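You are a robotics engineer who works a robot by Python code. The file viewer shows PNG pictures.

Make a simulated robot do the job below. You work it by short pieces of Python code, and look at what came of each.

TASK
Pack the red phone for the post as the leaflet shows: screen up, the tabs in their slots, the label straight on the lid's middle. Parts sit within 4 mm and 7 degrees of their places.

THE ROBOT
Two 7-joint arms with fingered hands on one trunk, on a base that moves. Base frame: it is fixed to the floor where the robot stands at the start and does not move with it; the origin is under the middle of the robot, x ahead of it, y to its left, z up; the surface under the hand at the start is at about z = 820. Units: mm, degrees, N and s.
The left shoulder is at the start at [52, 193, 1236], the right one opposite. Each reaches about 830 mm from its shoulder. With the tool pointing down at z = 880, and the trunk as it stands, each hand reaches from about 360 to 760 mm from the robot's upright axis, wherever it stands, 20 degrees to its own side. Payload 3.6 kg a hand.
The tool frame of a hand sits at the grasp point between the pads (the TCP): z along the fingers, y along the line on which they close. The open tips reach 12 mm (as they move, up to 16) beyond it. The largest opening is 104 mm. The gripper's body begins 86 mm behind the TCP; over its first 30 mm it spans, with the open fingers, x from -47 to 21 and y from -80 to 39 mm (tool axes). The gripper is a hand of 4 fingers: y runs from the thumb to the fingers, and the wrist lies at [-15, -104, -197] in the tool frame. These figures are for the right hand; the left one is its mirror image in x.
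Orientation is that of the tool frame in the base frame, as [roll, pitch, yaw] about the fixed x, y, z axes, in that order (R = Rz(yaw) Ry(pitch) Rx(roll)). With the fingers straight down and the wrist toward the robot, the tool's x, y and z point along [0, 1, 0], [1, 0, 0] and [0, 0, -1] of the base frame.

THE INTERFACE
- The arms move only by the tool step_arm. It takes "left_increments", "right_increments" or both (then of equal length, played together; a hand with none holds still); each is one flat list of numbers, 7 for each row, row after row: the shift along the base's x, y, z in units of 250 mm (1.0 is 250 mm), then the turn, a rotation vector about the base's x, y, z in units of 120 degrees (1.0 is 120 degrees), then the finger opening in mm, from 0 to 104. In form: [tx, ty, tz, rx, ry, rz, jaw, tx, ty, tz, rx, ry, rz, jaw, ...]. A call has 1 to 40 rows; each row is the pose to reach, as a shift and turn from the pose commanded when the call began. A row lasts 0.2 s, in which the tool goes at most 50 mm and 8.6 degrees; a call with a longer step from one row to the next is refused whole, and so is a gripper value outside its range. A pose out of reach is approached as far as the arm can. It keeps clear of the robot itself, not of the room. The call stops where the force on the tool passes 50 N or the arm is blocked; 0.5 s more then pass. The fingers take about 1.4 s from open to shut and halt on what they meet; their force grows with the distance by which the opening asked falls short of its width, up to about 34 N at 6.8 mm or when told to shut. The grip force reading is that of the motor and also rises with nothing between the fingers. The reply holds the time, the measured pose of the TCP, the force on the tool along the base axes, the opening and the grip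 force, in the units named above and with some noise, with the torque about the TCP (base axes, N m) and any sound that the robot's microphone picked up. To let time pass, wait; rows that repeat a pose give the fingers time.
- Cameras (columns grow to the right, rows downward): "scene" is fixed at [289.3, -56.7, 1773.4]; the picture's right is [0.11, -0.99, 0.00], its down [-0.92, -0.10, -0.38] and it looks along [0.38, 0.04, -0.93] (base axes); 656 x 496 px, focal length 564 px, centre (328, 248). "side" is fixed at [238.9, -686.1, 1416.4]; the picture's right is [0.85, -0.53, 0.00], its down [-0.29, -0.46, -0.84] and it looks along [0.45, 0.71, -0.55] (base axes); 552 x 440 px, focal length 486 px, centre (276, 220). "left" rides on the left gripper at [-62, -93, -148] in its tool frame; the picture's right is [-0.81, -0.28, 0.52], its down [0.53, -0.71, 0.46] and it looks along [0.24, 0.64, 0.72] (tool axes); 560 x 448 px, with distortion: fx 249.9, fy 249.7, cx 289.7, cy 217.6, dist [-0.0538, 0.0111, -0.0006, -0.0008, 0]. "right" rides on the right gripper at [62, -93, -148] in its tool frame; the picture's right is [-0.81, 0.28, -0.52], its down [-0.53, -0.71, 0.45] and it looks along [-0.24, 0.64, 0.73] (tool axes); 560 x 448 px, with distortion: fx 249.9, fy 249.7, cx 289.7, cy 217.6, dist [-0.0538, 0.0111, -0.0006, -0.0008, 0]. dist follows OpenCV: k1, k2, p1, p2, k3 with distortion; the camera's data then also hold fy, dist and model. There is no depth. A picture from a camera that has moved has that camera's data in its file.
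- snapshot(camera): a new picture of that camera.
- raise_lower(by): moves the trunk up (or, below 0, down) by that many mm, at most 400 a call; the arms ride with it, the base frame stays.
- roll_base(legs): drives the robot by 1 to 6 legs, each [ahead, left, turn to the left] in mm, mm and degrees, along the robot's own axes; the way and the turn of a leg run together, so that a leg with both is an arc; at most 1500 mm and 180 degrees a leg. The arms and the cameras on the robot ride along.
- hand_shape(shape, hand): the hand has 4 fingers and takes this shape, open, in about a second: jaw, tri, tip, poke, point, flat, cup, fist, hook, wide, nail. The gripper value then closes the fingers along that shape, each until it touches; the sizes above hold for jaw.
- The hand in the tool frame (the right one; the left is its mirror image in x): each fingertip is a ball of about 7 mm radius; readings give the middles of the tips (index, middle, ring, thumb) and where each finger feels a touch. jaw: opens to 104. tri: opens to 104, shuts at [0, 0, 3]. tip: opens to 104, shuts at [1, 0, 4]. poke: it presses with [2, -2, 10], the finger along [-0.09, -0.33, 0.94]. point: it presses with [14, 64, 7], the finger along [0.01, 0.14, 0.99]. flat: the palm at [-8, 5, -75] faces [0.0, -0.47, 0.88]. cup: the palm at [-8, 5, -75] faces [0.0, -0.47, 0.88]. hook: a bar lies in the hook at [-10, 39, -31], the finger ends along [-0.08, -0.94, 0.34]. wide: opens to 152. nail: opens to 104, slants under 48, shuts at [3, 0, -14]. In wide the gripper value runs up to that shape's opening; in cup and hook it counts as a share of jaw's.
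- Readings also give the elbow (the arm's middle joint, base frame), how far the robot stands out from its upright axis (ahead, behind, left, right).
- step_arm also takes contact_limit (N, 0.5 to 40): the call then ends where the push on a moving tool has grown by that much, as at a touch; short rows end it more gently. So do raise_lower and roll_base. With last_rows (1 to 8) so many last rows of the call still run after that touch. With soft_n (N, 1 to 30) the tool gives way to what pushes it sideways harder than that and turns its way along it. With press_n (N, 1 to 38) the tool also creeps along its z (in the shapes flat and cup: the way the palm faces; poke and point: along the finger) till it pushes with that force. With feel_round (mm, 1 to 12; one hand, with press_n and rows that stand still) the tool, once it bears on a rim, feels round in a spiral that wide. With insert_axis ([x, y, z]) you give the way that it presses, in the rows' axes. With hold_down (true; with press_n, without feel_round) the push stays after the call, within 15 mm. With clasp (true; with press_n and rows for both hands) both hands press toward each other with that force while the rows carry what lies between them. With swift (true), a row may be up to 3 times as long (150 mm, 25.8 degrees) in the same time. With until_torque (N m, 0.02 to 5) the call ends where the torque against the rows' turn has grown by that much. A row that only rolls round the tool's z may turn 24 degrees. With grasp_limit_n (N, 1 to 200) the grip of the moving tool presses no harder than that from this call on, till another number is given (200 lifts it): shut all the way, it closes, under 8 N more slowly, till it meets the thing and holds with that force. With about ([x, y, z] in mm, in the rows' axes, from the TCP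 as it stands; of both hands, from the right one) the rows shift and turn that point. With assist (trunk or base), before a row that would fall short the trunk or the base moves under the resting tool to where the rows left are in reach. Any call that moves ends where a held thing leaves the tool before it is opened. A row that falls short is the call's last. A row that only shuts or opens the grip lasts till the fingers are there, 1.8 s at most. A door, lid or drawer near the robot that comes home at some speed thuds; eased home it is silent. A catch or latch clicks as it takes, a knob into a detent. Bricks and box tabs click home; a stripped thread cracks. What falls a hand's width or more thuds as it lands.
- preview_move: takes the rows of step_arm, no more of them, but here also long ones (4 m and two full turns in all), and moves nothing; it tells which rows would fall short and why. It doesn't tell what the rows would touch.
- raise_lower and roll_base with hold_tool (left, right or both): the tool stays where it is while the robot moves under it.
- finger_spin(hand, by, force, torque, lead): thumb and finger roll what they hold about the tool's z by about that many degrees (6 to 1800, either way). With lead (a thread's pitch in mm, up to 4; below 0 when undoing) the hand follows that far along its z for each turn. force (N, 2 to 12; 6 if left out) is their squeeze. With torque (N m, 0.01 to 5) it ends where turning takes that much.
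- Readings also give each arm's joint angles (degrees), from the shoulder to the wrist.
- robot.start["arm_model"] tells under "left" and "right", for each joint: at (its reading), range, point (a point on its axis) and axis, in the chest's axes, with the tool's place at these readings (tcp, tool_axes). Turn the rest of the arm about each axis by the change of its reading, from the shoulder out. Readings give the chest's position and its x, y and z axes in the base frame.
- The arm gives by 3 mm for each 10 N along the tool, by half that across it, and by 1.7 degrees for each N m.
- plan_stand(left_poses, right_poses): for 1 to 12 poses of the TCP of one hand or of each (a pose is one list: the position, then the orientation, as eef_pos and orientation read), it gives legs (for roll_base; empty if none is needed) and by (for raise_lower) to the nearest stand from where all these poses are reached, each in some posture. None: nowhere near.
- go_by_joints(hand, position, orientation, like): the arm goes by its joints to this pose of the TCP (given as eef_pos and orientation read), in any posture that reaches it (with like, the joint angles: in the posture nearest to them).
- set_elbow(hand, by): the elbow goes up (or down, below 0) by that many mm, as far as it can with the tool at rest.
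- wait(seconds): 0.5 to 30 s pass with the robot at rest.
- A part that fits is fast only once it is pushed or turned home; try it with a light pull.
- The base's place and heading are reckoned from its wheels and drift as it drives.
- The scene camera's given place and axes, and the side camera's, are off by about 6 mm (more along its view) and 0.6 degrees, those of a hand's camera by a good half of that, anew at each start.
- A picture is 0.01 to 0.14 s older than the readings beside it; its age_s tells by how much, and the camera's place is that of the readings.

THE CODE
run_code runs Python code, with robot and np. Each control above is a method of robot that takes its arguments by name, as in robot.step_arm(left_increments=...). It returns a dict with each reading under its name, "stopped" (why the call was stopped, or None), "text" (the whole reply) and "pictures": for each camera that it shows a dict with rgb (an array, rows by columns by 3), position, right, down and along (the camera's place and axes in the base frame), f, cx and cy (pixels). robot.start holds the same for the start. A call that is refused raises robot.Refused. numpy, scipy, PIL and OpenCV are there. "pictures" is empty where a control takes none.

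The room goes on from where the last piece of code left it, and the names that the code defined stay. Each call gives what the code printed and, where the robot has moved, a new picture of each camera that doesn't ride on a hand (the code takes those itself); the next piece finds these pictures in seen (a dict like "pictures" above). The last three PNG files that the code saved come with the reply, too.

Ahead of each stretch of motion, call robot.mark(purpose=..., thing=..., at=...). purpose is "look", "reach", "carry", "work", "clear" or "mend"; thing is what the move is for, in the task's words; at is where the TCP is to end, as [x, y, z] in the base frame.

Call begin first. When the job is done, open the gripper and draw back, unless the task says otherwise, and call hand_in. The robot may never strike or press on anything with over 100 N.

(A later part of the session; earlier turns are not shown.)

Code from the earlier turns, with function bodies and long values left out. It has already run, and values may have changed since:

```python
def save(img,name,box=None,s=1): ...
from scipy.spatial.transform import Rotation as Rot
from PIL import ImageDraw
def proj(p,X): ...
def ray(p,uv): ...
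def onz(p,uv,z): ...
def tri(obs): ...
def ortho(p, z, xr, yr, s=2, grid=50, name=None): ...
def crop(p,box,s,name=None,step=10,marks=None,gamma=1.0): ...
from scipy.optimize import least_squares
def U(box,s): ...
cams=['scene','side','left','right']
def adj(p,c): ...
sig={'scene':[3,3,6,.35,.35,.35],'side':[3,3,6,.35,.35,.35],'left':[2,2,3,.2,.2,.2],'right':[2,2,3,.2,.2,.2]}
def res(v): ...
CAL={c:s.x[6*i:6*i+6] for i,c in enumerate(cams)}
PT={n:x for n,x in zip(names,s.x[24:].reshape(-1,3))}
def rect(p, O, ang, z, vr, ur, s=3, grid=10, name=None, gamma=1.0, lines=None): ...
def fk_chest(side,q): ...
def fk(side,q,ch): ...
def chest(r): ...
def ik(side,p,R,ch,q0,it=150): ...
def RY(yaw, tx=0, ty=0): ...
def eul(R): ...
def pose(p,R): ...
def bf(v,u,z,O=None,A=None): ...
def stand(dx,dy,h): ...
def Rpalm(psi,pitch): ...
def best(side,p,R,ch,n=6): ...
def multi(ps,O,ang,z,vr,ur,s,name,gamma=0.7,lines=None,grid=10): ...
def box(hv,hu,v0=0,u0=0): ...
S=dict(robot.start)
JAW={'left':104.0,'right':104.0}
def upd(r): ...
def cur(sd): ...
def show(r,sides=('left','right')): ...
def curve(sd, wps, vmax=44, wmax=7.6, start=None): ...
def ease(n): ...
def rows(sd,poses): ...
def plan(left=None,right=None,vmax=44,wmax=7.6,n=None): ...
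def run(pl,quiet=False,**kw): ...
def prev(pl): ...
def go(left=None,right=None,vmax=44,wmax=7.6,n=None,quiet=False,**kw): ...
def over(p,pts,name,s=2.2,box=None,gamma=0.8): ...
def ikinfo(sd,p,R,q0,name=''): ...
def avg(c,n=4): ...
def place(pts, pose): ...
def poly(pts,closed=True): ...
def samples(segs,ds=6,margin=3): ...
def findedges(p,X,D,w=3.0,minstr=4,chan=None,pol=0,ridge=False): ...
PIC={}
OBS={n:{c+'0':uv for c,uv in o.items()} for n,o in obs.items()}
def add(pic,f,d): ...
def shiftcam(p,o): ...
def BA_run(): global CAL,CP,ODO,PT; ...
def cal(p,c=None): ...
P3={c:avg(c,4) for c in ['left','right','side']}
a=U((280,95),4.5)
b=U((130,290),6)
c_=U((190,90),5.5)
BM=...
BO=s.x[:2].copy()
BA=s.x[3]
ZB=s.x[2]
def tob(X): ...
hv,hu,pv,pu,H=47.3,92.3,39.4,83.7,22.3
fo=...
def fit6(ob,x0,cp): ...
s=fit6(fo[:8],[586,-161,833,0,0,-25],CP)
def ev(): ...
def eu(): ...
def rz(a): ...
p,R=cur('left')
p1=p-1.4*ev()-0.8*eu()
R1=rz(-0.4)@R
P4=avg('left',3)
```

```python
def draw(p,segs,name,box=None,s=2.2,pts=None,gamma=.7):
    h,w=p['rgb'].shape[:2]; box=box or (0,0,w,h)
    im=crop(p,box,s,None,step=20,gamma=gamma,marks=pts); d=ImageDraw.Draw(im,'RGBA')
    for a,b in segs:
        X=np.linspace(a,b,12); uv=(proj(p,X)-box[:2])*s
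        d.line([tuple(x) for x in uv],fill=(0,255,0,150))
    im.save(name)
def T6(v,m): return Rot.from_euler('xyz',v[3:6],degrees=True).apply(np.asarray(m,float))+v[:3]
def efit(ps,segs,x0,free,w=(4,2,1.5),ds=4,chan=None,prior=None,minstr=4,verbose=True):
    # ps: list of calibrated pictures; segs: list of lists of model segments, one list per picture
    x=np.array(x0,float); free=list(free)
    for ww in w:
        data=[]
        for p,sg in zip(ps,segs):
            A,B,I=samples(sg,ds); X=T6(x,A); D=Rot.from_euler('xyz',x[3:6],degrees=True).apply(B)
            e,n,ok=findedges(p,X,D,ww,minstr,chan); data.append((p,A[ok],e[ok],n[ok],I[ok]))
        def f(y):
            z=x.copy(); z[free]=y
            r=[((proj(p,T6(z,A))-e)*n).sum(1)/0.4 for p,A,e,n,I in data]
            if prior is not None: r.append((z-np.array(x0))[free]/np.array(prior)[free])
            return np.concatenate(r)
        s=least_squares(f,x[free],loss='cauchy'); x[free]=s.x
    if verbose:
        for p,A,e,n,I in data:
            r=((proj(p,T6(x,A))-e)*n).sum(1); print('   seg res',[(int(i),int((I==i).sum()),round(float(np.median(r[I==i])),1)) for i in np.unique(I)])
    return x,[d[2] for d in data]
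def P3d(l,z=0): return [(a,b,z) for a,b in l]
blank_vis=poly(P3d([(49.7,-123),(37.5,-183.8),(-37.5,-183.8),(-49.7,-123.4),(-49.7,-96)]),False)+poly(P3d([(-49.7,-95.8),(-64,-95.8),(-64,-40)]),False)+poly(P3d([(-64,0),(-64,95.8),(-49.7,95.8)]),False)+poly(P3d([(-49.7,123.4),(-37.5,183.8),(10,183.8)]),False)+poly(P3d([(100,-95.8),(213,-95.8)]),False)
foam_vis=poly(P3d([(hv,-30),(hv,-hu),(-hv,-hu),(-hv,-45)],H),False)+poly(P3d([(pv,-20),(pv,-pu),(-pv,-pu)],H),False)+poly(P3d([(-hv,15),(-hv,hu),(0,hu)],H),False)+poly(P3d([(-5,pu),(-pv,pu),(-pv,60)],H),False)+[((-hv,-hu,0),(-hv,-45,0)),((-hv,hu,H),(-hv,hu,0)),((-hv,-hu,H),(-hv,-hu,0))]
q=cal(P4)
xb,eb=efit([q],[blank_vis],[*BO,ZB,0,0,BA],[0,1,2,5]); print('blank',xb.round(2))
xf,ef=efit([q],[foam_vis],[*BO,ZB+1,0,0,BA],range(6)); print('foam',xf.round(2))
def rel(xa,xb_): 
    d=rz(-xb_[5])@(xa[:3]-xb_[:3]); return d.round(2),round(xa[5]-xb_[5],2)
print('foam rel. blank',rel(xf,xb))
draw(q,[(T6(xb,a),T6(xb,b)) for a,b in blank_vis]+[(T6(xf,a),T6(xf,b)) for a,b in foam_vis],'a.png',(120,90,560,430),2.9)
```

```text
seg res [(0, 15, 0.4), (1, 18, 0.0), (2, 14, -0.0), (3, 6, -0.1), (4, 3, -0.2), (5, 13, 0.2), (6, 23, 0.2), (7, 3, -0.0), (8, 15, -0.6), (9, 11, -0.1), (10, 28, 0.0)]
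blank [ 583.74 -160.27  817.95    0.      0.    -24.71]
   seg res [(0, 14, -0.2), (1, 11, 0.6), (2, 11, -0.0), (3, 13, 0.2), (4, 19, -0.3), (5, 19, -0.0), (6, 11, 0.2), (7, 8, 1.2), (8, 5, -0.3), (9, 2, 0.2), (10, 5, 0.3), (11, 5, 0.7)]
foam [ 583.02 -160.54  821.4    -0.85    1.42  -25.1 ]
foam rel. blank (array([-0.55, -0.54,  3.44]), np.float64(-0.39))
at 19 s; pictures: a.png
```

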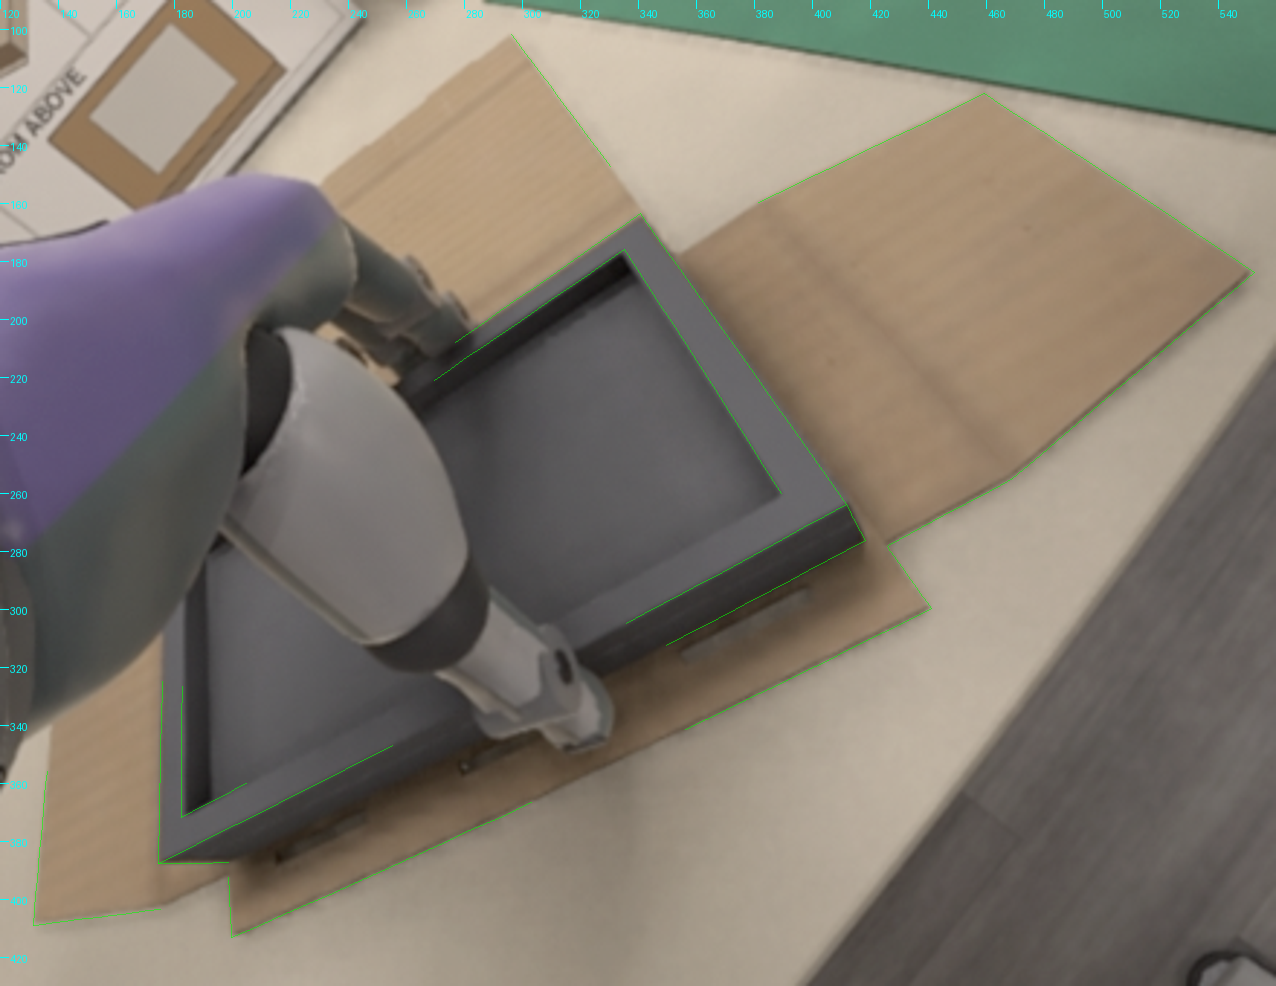

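```python
p,R=cur('left')
r=run({'left':[(p+[0,0,-1.8],R,0)]},quiet=True); print(S['left_eef_pos'],S['left_wrist_force'])
robot.mark(purpose='clear',thing='foam cradle',at=[float(x) for x in p+[0,0,45]])
p,R=cur('left')
r=run({'left':[(p,R,104)]})
EXTRA=[lambda P:[(np.mean([P[n][2] for n in('foam_t_nl','foam_t_nr','foam_t_fl','foam_t_fr')])-843.7)/0.7,
                 ((P['foam_t_nl'][1]+P['foam_t_nr'][1])/2*0.63+(P['foam_t_fl'][1]+P['foam_t_fr'][1])/2*0.37-59.3)/0.7]]
def BA_run():
    global CAL,PT,ODO,CP
    names=list(OBS); pics=list(PIC); hp=[k for k in pics if PIC[k]['cam'] in('left','right')]
    X0=np.array([PT[n] if n in PT else tri([(PIC[k],uv) for k,uv in OBS[n].items()])[0] for n in names])
    n0=27+6*len(hp)
    def camsof(v):
        C={}
        for k in pics:
            p=PIC[k]; i=cams.index(p['cam']); e=v[6*i:6*i+6].copy()
            if k in hp: j=hp.index(k); e=e+v[27+6*j:33+6*j]
            q=adj(p,e)
            C[k]=shiftcam(q,v[24:27]) if p.get('old') else q
        return C
    idx={k:[i for i,n in enumerate(names) if k in OBS[n]] for k in pics}
    uvs={k:np.array([OBS[names[i]][k] for i in idx[k]]) for k in pics}
    ib=[i for i,n in enumerate(names) if n.startswith('b_')]
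    def res(v):
        C=camsof(v); X=v[n0:].reshape(-1,3); r=[]
        for k in pics: r.append(((proj(C[k],X[idx[k]])-uvs[k])/0.35).ravel())
        for i,c in enumerate(cams): r.append(v[6*i:6*i+6]/np.array(sig[c]))
        r.append(v[24:27]/np.array([4,4,.4]))
        r.append((v[27:n0].reshape(-1,6)/np.array([.6,.6,.6,.13,.13,.13])).ravel())
        r.append((X[ib,2]-X[ib,2].mean())/0.3)
        Pd=dict(zip(names,X))
        for f in EXTRA: r.append(np.array(f(Pd)))
        return np.concatenate(r)
    s=least_squares(res,np.r_[np.zeros(n0),X0.ravel()],loss='soft_l1',x_scale='jac')
    CAL={c:s.x[6*i:6*i+6] for i,c in enumerate(cams)}; ODO=s.x[24:27]; CP=camsof(s.x)
    PT={n:x for n,x in zip(names,s.x[n0:].reshape(-1,3))}
    for i,c in enumerate(cams): print(c,CAL[c].round(2))
    print('odo',ODO.round(2),'cost',s.cost,[np.round(f(PT),2) for f in EXTRA])
BA_run()
s=least_squares(lambda v:np.concatenate([place([[*BM[n],0]],v)[0]-PT[n] for n in BM]),[586,-161,820,-25]); print('blank',s.x.round(2),np.abs(s.fun).max())
BO=s.x[:2].copy(); BA=s.x[3]; ZB=s.x[2]
print('phone cam',PT['ph_cam'],[PT[n].round(1) for n in PT if n.startswith(('foam','lab'))])
PH=np.array([PT['ph_cam'][0]-74,PT['ph_cam'][1]+1.6,840.5])
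multi([CP[c+'0'] for c in cams]+[CP['left1']],PH[:2],-1.3,PH[2],(-95,95),(-50,50),3.5,'a.png',lines=[box(80.5,37.5)]); print(PH)
p,R=cur('left')
pl=plan(left=[(p+[0,0,35],R,104),(p+[15,70,70],RY(80),100),([622,150,905],RY(160),94),([628,187,880],RY(178.7),94)]); prev(pl)
```

```text
[575.3, -183.0, 839.0] [0.1, -0.9, 3.0]
t 24.5 stopped None
  left [575.7, -180.9, 837.0] [-179.9, 0.0, 64.7] F [-0.1, -0.4, -0.1] M [0.0, 0.0, 0.01] w 96.3 0.0 
     q [37.2, 7.5, -54.5, 112.4, -1.7, -83.6, 32.5] elb [347.5, 112.7, 938.7] tips [[-5.8, 57.9, 1.7], [10.9, 57.7, 3.5], [27.9, 57.4, 0.5], [0.1, -58.5, 2.5]]
  > left_mean force: [-0.03, -0.17, 0.61]
  > right_mean force: [0.03, -0.07, -0.03]
  > left joints allow a turn about the tool's z of: [220.0, -50.0]
scene [ 1.17 -1.31 -7.29 -0.12  0.22  0.2 ]
side [ 0.36 -2.28  5.89 -0.01 -0.18  0.07]
left [ 0.04  1.87 -2.62  0.06 -0.05  0.03]
right [ 0.76 -0.06 -4.52 -0.04 -0.26  0.27]
odo [-1.12 -0.99 -0.19] cost 72.12938108053915 [array([-0.43,  0.17])]
blank [ 585.78 -162.17  821.36  -24.78] 0.8083582852566167
phone cam [698.09801869 185.56542769 840.87326183] [array([742. , 225. , 893.9]), array([739.5, 146.9, 894.1]), array([855.8, 222. , 896.5]), array([854.8, 144.5, 896.3]), array([666.4, 107.9, 843.6]), array([665.3,  14.1, 842.8]), array([850.6, 103.9, 844.2]), array([848.9,   9.4, 842.9]), array([664.3,  14.3, 820.6]), array([666.5, 108.6, 820.6])]
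[624.09801869 187.16542769 840.5       ]
rows {'left': 18} every row is in reach
left fingertips at the last pose, as now bent (base frame): [[635.0, 243.0, 878.0], [618.0, 244.0, 876.0], [601.0, 244.0, 880.0], [626.0, 127.0, 878.0]]
at 27 s; pictures: scene, side, a.png
```

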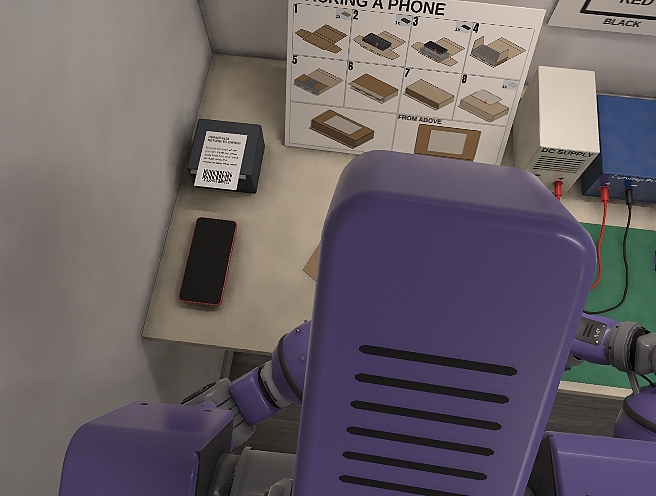

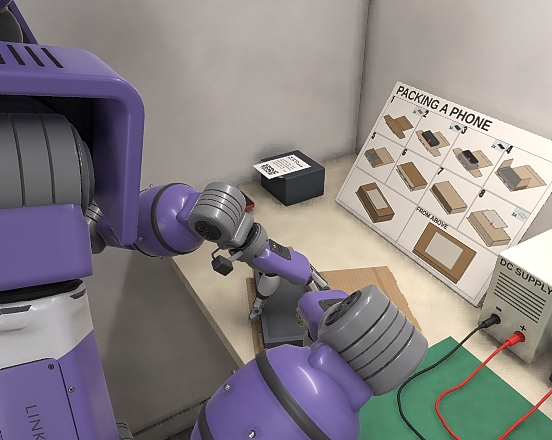

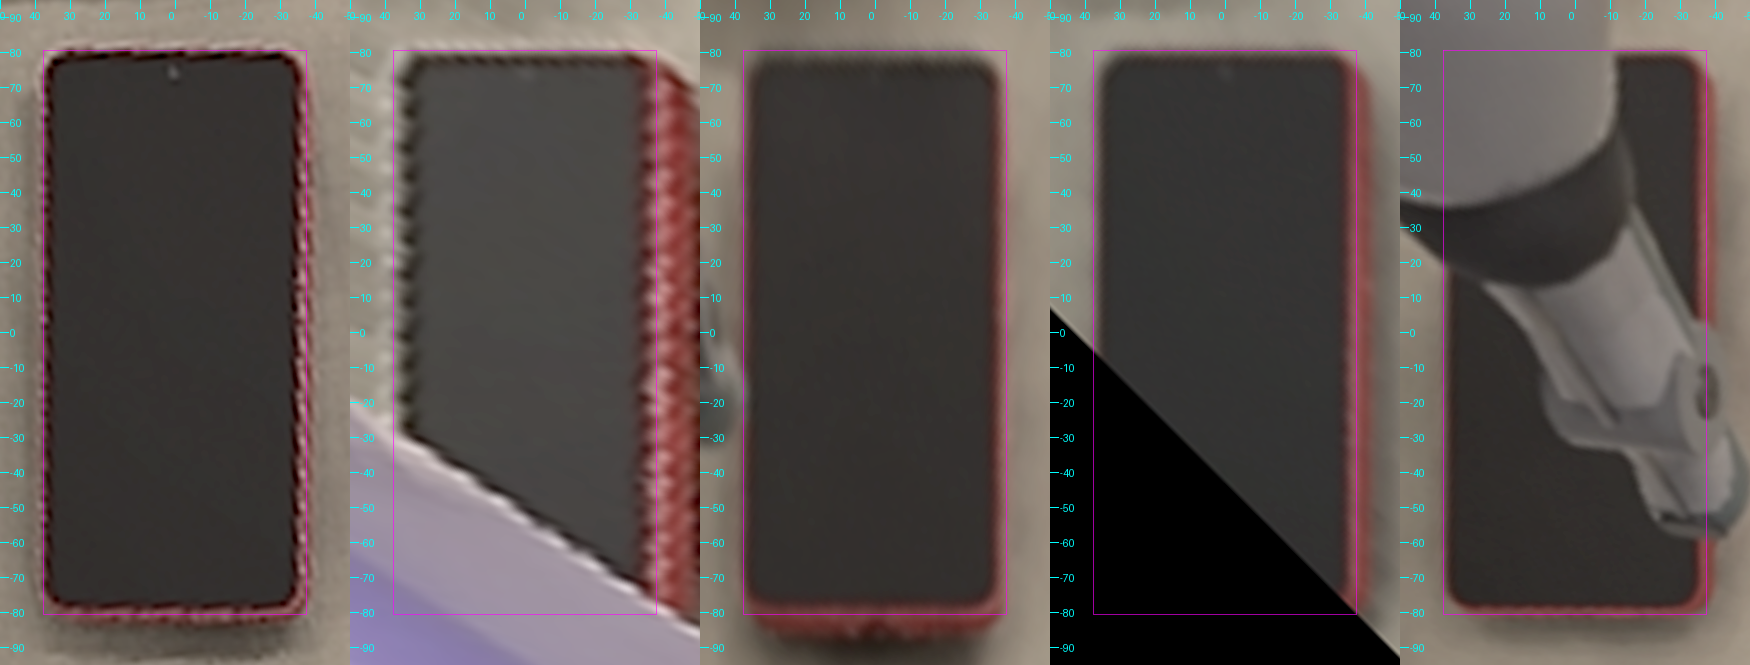

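```python
P5=avg('left',3); q=cal(P5)
xb,eb=efit([q],[blank_vis],[*BO,ZB-.7,0,0,BA],[0,1,2,5]); print('blank',xb.round(2))
xf,ef=efit([q],[foam_vis],[*xb[:2],xb[2]+1.3,0,0,BA],range(6)); print('foam',xf.round(2),rel(xf,xb))
PH=np.array([624.1,187.5,840.7])
robot.mark(purpose='reach',thing='red phone',at=[627.,187.5,839.5])
p,R=cur('left')
r=go(left=[(p+[0,0,35],R,104),(p+[15,70,70],RY(80),100),([622,160,900],RY(165),94),([627,187.4,870],RY(178.6),94)])
P6={c:avg(c,3) for c in ['left','right']}
q=cal(P6['left'])
ph_top=[(T6([*PH,0,0,-1.4],a),T6([*PH,0,0,-1.4],b)) for a,b in poly(P3d(box(80.5,37.5)[:4]))]
draw(q,ph_top,'a.png')
q=cal(P6['right'])
draw(q,[(T6(xf,a),T6(xf,b)) for a,b in poly(P3d(box(hv,hu)[:4],H))]+ph_top,'b.png',(190,60,370,290),5)
```

```text
seg res [(0, 15, 0.6), (1, 18, 0.0), (2, 12, 0.0), (3, 6, -0.1), (4, 3, -0.7), (5, 13, 0.2), (6, 23, 0.1), (7, 3, 0.1), (8, 15, -0.8), (9, 11, -0.2), (10, 28, 0.1)]
blank [ 585.34 -161.77  820.52    0.      0.    -24.74]
   seg res [(0, 14, -0.1), (1, 9, 0.7), (2, 11, -0.0), (3, 15, 0.1), (4, 19, -0.2), (5, 18, -0.0), (6, 11, 0.2), (7, 8, 1.3), (8, 5, -0.4), (9, 11, 0.0), (10, 5, 0.2), (11, 5, 0.7)]
foam [ 5.8485e+02 -1.6170e+02  8.2299e+02 -9.5000e-01  1.8000e-01 -2.5180e+01] (array([-0.48, -0.14,  2.47]), np.float64(-0.44))
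t 34.6 stopped None
  left [626.4, 184.7, 868.8] [179.9, -0.1, 178.6] F [-0.2, -0.6, 0.9] M [0.0, -0.06, 0.01] w 92.2 0.0 
     q [35.3, -0.8, -1.8, 107.8, -42.2, -115.1, 69.7] elb [350.0, 90.7, 937.0] tips [[-6.0, 53.9, 3.1], [11.6, 54.1, 4.1], [28.3, 55.1, 0.6], [-0.3, -54.6, 3.3]]
  > left joints allow a turn about the tool's z of: [300.0, -40.0]
at 35 s; pictures: scene, side, a.png, b.png
```

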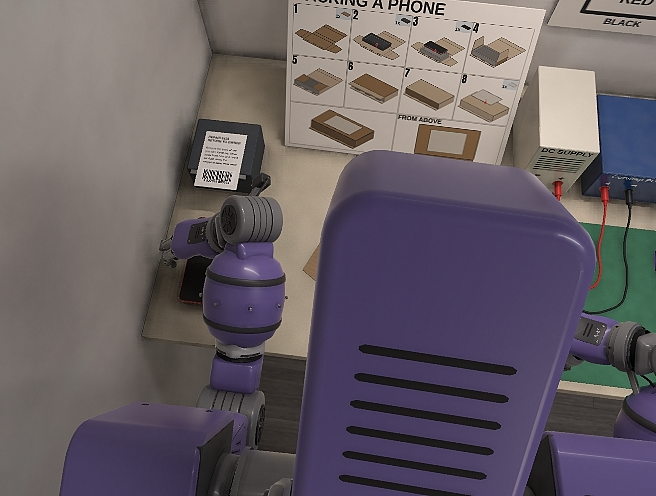

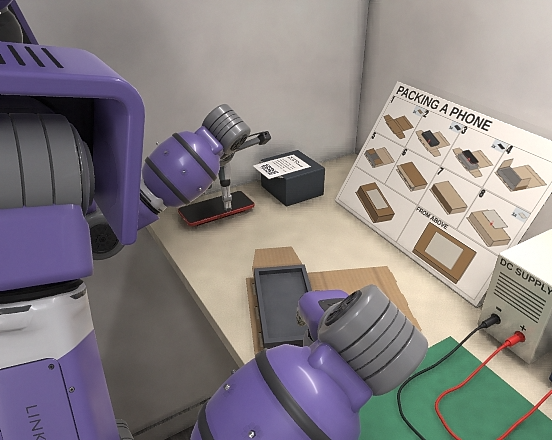

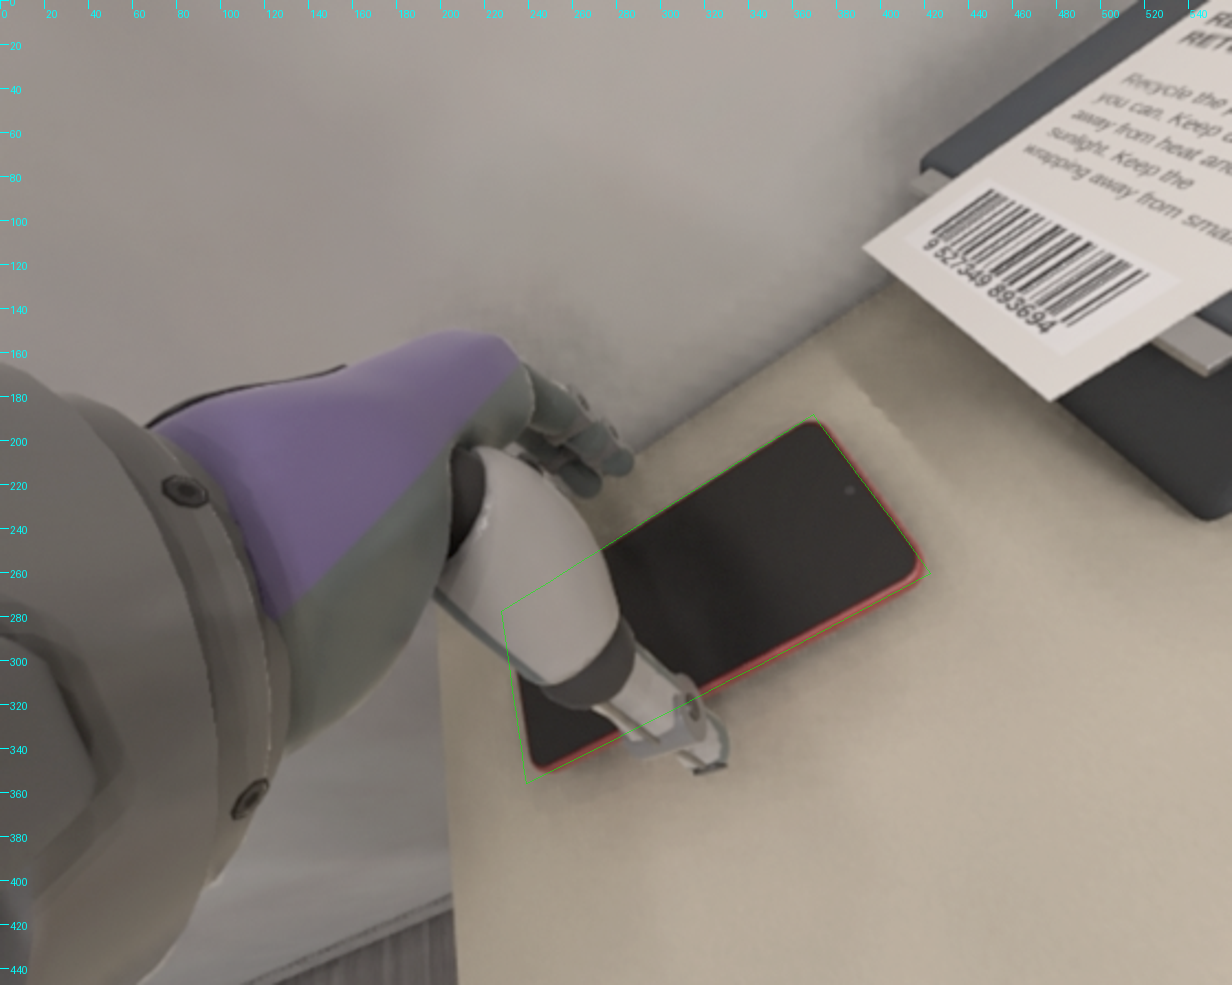

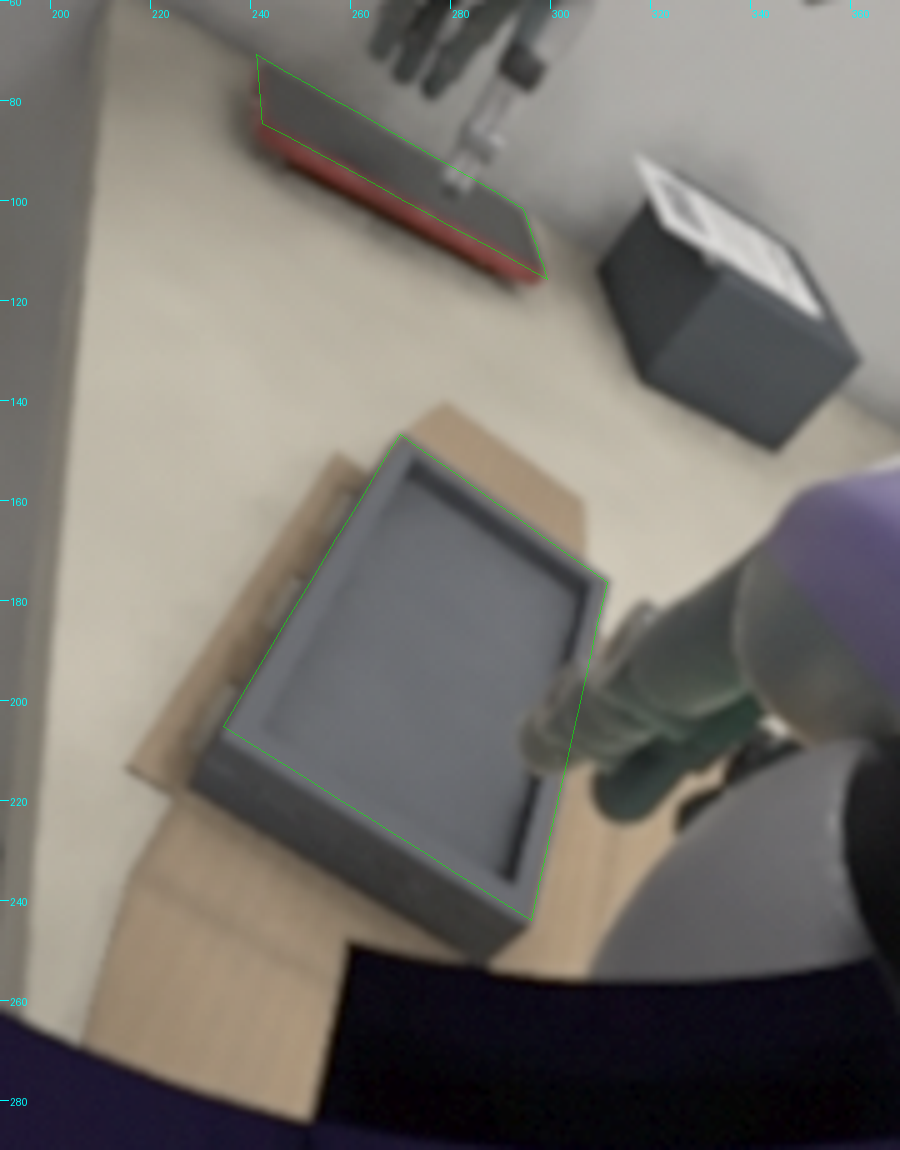

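```python
EST={sd:(np.array(S[sd+'_eef_pos'],float),Rot.from_euler('xyz',S[sd+'_orientation'],degrees=True).as_matrix()) for sd in('left','right')}
EST['left']=(np.array([626.6,185.2,869.2]),EST['left'][1])
def meas(sd): return np.array(S[sd+'_eef_pos'],float),Rot.from_euler('xyz',S[sd+'_orientation'],degrees=True).as_matrix()
def cur(sd): return EST[sd][0].copy(),EST[sd][1].copy()
def blend(sd,p,R,k):
    pm,Rm=meas(sd); EST[sd]=(p+k*(pm-p),Rot.from_rotvec(k*Rot.from_matrix(Rm@R.T).as_rotvec()).as_matrix()@R)
def run(pl,quiet=False,**kw):
    r=upd(robot.step_arm(**{sd+'_increments':rows(sd,ps) for sd,ps in pl.items()},**kw))
    for sd,ps in pl.items():
        JAW[sd]=ps[-1][2]; p=np.array(ps[-1][0],float)
        if r['stopped'] or 'press_n' in kw or 'soft_n' in kw or np.linalg.norm(meas(sd)[0]-p)>4: EST[sd]=meas(sd)
        else: blend(sd,p,ps[-1][1],0.4)
    if not quiet: show(r,list(pl))
    return r
r=go(left=[([627,188,852],RY(178.6),92),([627,188,839.2],RY(178.6),90)],vmax=14)
```

```text
t 35.7 stopped None
  left [627.5, 189.0, 839.1] [180.0, 0.1, 178.6] F [-1.7, 0.4, -0.3] M [0.03, 0.05, -0.01] w 88.1 0.1 
     q [33.2, -1.2, -0.6, 104.2, -41.0, -110.0, 73.0] elb [338.7, 87.0, 938.7] tips [[-6.4, 51.9, 3.8], [11.3, 52.9, 3.5], [28.6, 52.8, 0.5], [-1.2, -52.5, 2.7]]
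  > left joints allow a turn about the tool's z of: [300.0, -140.0]
at 36 s; pictures: scene, side
```

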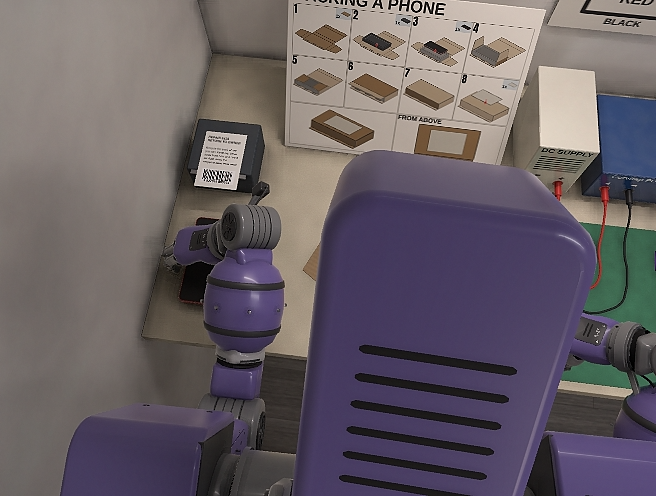

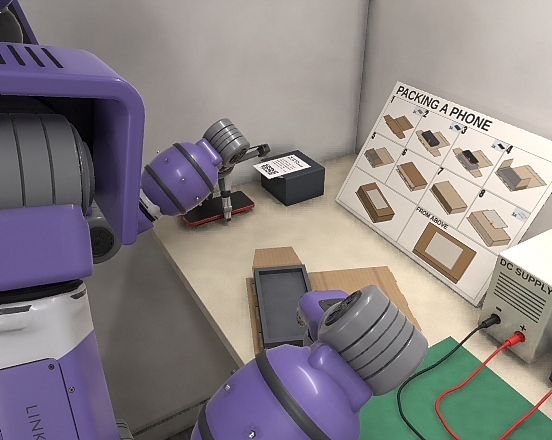

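```python
P7=avg('left',3)
p,R=cur('left')
r=run({'left':[(p,R,0)]},grasp_limit_n=18)
P8=avg('left',3)
draw(cal(P8),ph_top,'a.png',(180,120,500,400),3.6)
```

```text
t 37.1 stopped None
  left [627.6, 188.6, 839.4] [-179.9, 0.1, 178.6] F [-0.5, -0.3, -0.3] M [-0.02, -0.01, -0.05] w 71.4 18.5 
     q [33.2, -1.2, -0.6, 104.3, -40.9, -109.9, 73.0] elb [338.7, 87.0, 938.7] tips [[-5.8, 43.5, 4.8], [10.6, 42.4, 4.5], [27.7, 42.4, -0.6], [0.2, -42.8, 2.2]]
  > left_mean force: [0.05, 0.05, 0.16]
  > left_touch: [[-6.1, 37.9, 4.2], [10.9, 38.0, 4.7], [28.2, 38.3, 0.1], [-0.3, -38.6, 2.9]]
  > right_mean force: [0.1, -0.09, -0.05]
  > left joints allow a turn about the tool's z of: [300.0, -140.0]
at 37 s; pictures: scene, side, a.png
```

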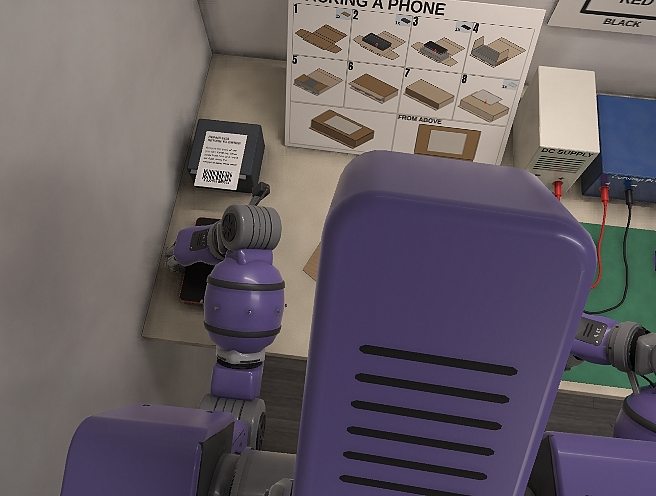

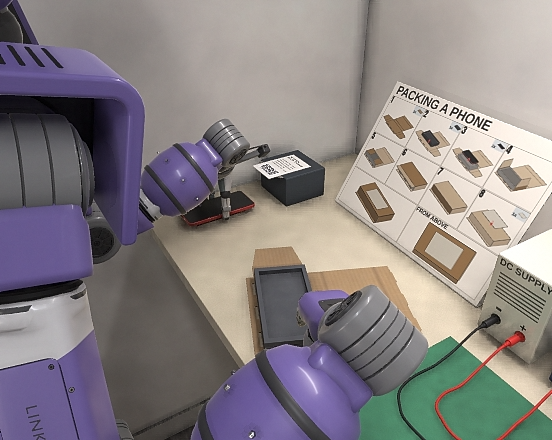

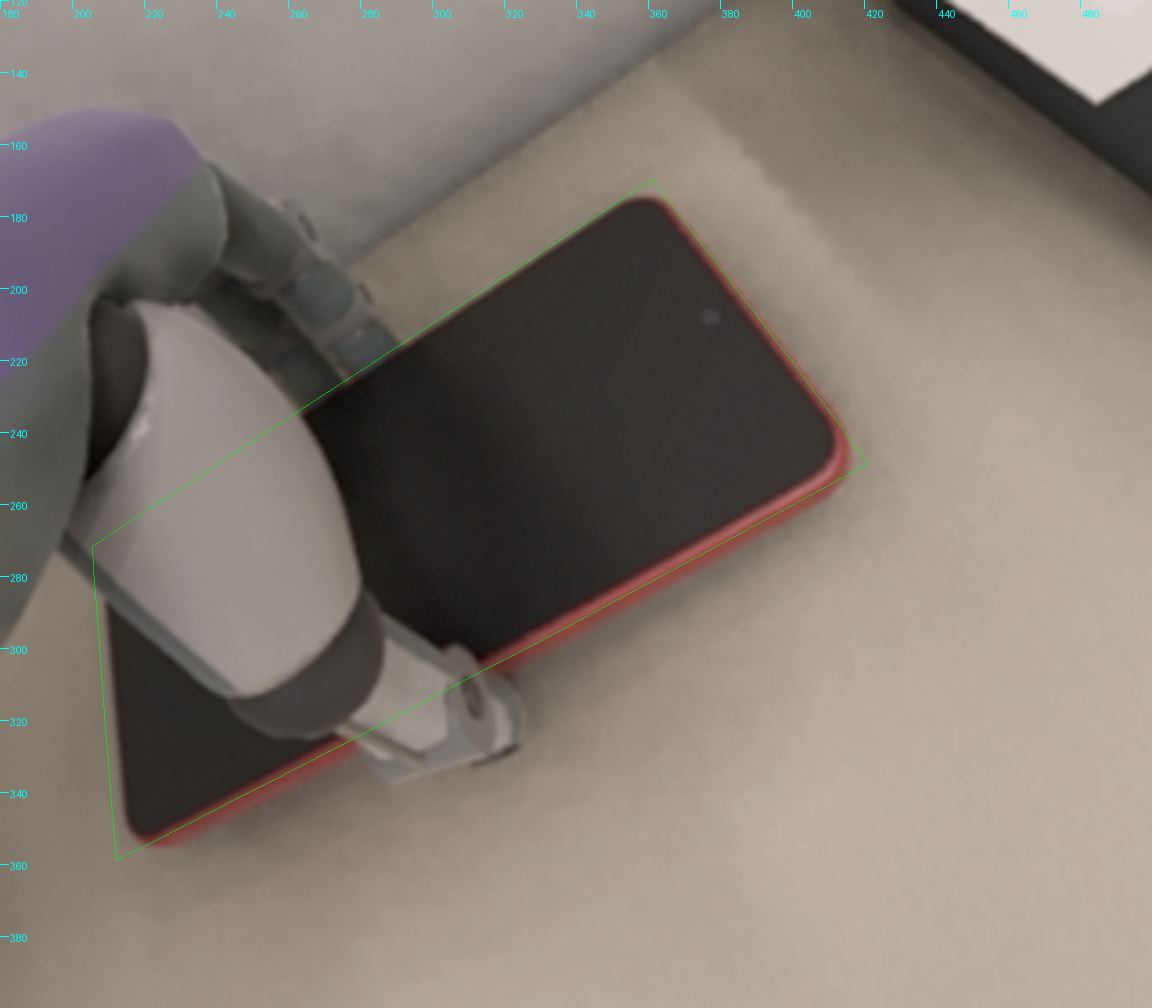

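```python
tgt=bf(-0.2,-3.5,857)
robot.mark(purpose='carry',thing='red phone',at=[float(x) for x in tgt])
p,R=cur('left')
r=go(left=[(p+[0,-2,30],R,0),([615,110,900],RY(155),0),(bf(0,15,895),RY(90+BA+3),0),(bf(-0.2,-3.5,864),RY(90+BA-0.4),0)],vmax=38,wmax=7)
P9={c:avg(c,4) for c in ['left','right']}
crop(P9['left'],(140,120,470,420),3.7,'a.png',gamma=.65)
crop(P9['right'],(200,130,330,270),7,'b.png',gamma=.7)
```

```text
t 41.4 stopped None
  left [584.1, -164.7, 866.1] [179.9, -0.1, 64.9] F [0.1, 0.3, -1.3] M [0.01, -0.01, 0.01] w 71.4 17.7 
     q [38.3, 7.9, -51.1, 116.6, 0.7, -88.2, 29.7] elb [356.0, 116.0, 943.8] tips [[-5.8, 43.5, 4.8], [10.6, 42.4, 4.5], [27.7, 42.4, -0.6], [0.2, -42.8, 2.2]]
  > left_touch: [[-6.0, 38.1, 4.6], [10.6, 37.5, 3.3], [28.5, 37.6, -0.9], [-0.1, -38.1, 3.1]]
  > left joints allow a turn about the tool's z of: [230.0, -70.0]
at 41 s; pictures: scene, side, a.png, b.png
```

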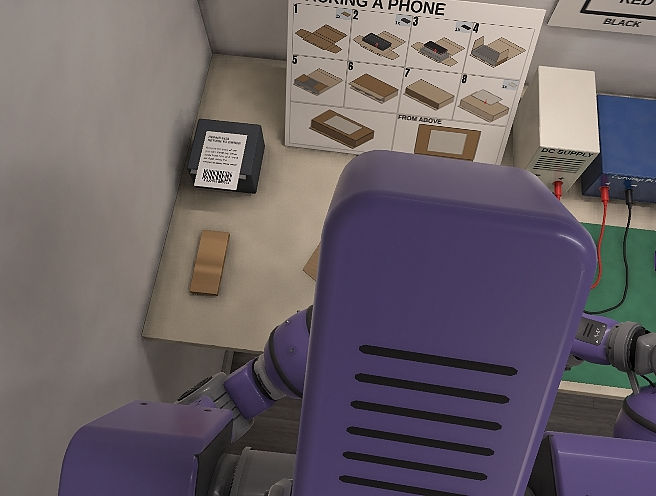

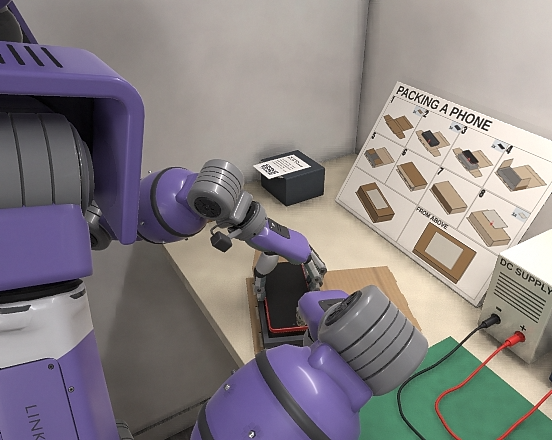

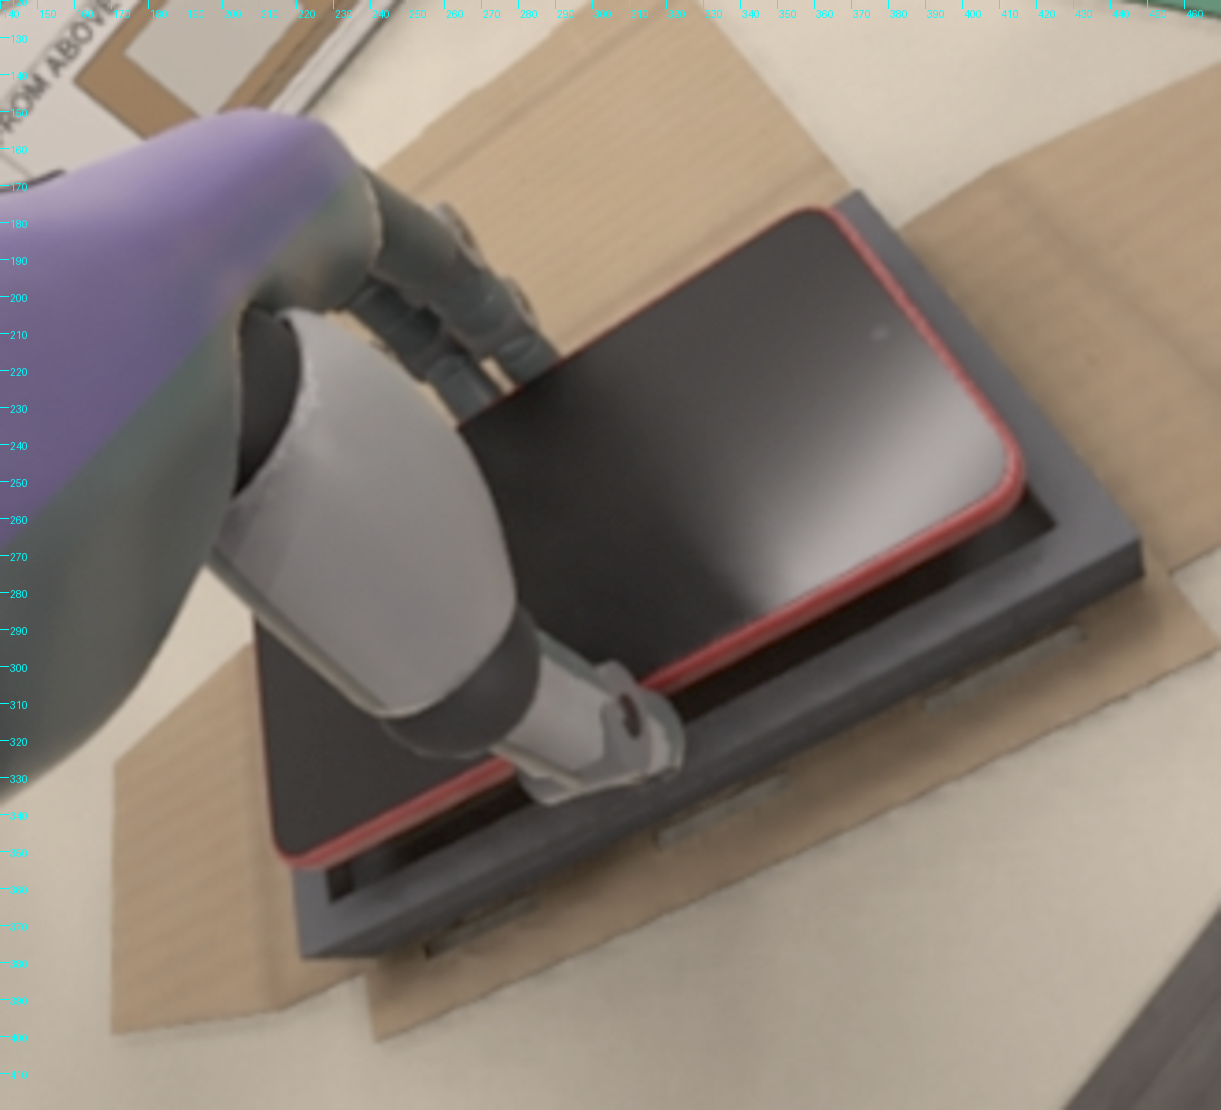

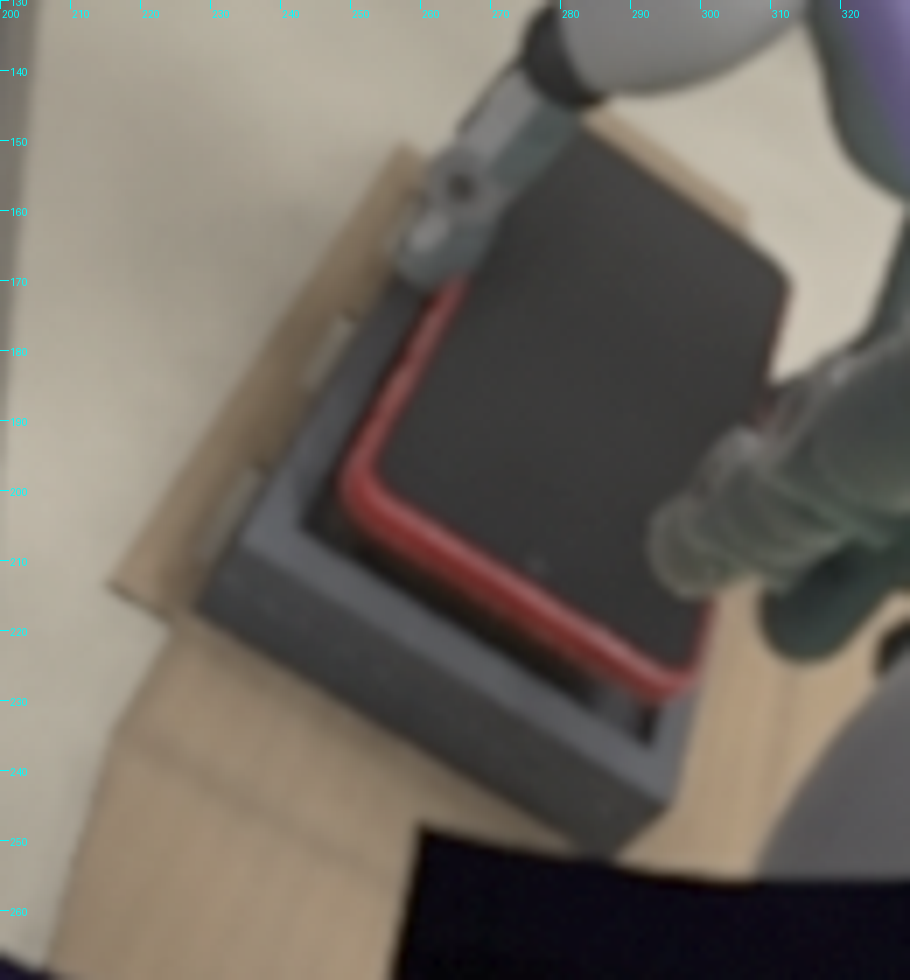

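```python
def recam(p,xfit,xnom):
    # move the camera so that the fitted object comes to its nominal pose
    Rf=Rot.from_euler('xyz',xfit[3:6],degrees=True).as_matrix(); Rn=Rot.from_euler('xyz',xnom[3:6],degrees=True).as_matrix(); M=Rn@Rf.T
    q=dict(p); q['position']=M@(p['position']-xfit[:3])+xnom[:3]
    for k in('right','down','along'): q[k]=M@p[k]
    return q
hv,hu,pv,pu,H=47.4,92.4,39.5,84.3,22.3
qL=cal(P9['left']); qR=cal(P9['right'])
fL=poly(P3d([(hv,-hu),(-hv,-hu),(-hv,-20)],H),False)+poly(P3d([(-32,-pu),(-pv,-pu),(-pv,-25)],H),False)+poly(P3d([(-hv,25),(-hv,hu),(-25,hu)],H),False)+poly(P3d([(-28,pu),(-pv,pu),(-pv,35)],H),False)+[((hv,-hu,H),(hv,-82,H))]
fR=poly(P3d([(hv,-75),(hv,-hu),(-hv,-hu)],H),False)+poly(P3d([(pv,-pu),(-pv,-pu),(-pv,-20)],H),False)+[((-hv,-hu,0),(hv,-hu,0)),((-hv,-hu,0),(-hv,0,0)),((hv,-hu,0),(hv,-hu,H))]
x0=[*bf(-.5,-.1,822),0,0,BA-.4]
xfL,_=efit([qL],[fL],x0,[0,1,2,5]); xfR,_=efit([qR],[fR],x0,[0,1,2,5],prior=[3,3,1.5,1,1,1]); print(xfL.round(2),xfR.round(2))
qR2=recam(qR,xfR,xfL)
sv,su=35.4,78.3
pL=[((sv,-68,0),(sv,-15,0)),((26,-su,0),(-26,-su,0)),((-sv,-68,0),(-sv,-12,0)),((-sv,30,0),(-sv,66,0)),((-26,su,0),(15,su,0))]
pR=[((26,-su,0),(-26,-su,0)),((-sv,-68,0),(-sv,-12,0)),((sv,68,0),(sv,10,0)),((25,su,0),(-15,su,0)),((sv,-70,0),(sv,-55,0))]
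p,R=cur('left'); x0=[*(p+R@[3.4,0,-1.5]),0,0,BA-.4]
xp,_=efit([qL,qR2],[pL,pR],x0,range(6),chan=[1,-.6,-.2]); print('phone',xp.round(2),rel(xp,xfL))
xp1,_=efit([qL],[pL],xp,range(6),chan=[1,-.6,-.2],prior=[5,5,2,2,2,2]); print('phone L',xp1.round(2),rel(xp1,xfL))
draw(qL,[(T6(xp,a),T6(xp,b)) for a,b in pL]+[(T6(xfL,a),T6(xfL,b)) for a,b in fL],'a.png',(190,150,460,390),4.6)
draw(qR2,[(T6(xp,a),T6(xp,b)) for a,b in pR]+[(T6(xfL,a),T6(xfL,b)) for a,b in fR],'b.png',(200,130,330,270),7)
print(p,eul(R))
```

```text
seg res [(0, 17, -0.0), (1, 18, -0.1), (3, 14, 0.2), (4, 13, -0.1), (5, 5, -0.0), (6, 1, 1.7), (7, 12, -0.1), (8, 2, -0.4)]
   seg res [(0, 4, 0.2), (1, 23, 0.2), (2, 19, -1.1), (3, 6, -0.1), (4, 22, -0.0), (5, 21, -0.1), (6, 4, 0.1)]
[ 583.61 -163.62  822.61    0.      0.    -24.91] [ 583.05 -164.05  824.9     0.      0.    -24.69]
   seg res [(0, 13, -0.1), (2, 14, 0.1), (3, 9, 0.1), (4, 10, 0.0)]
   seg res [(0, 13, 0.1), (1, 14, -0.2), (2, 11, -0.0), (3, 10, -0.1), (4, 3, 0.7)]
phone [ 585.41 -163.62  861.85    1.37   -4.35  -25.22] (array([ 1.63,  0.76, 39.24]), np.float64(-0.31))
   seg res [(0, 13, -0.0), (1, 13, -0.0), (2, 14, 0.0), (3, 9, -0.0), (4, 10, -0.0)]
phone L [ 581.54 -166.13  866.22    0.93   -1.31  -25.31] (array([-0.82, -3.15, 43.61]), np.float64(-0.4))
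[ 584.12063415 -165.04108816  864.84      ] [np.float64(179.96), np.float64(-0.04), np.float64(64.85)]
at 41 s; pictures: a.png, b.png
```

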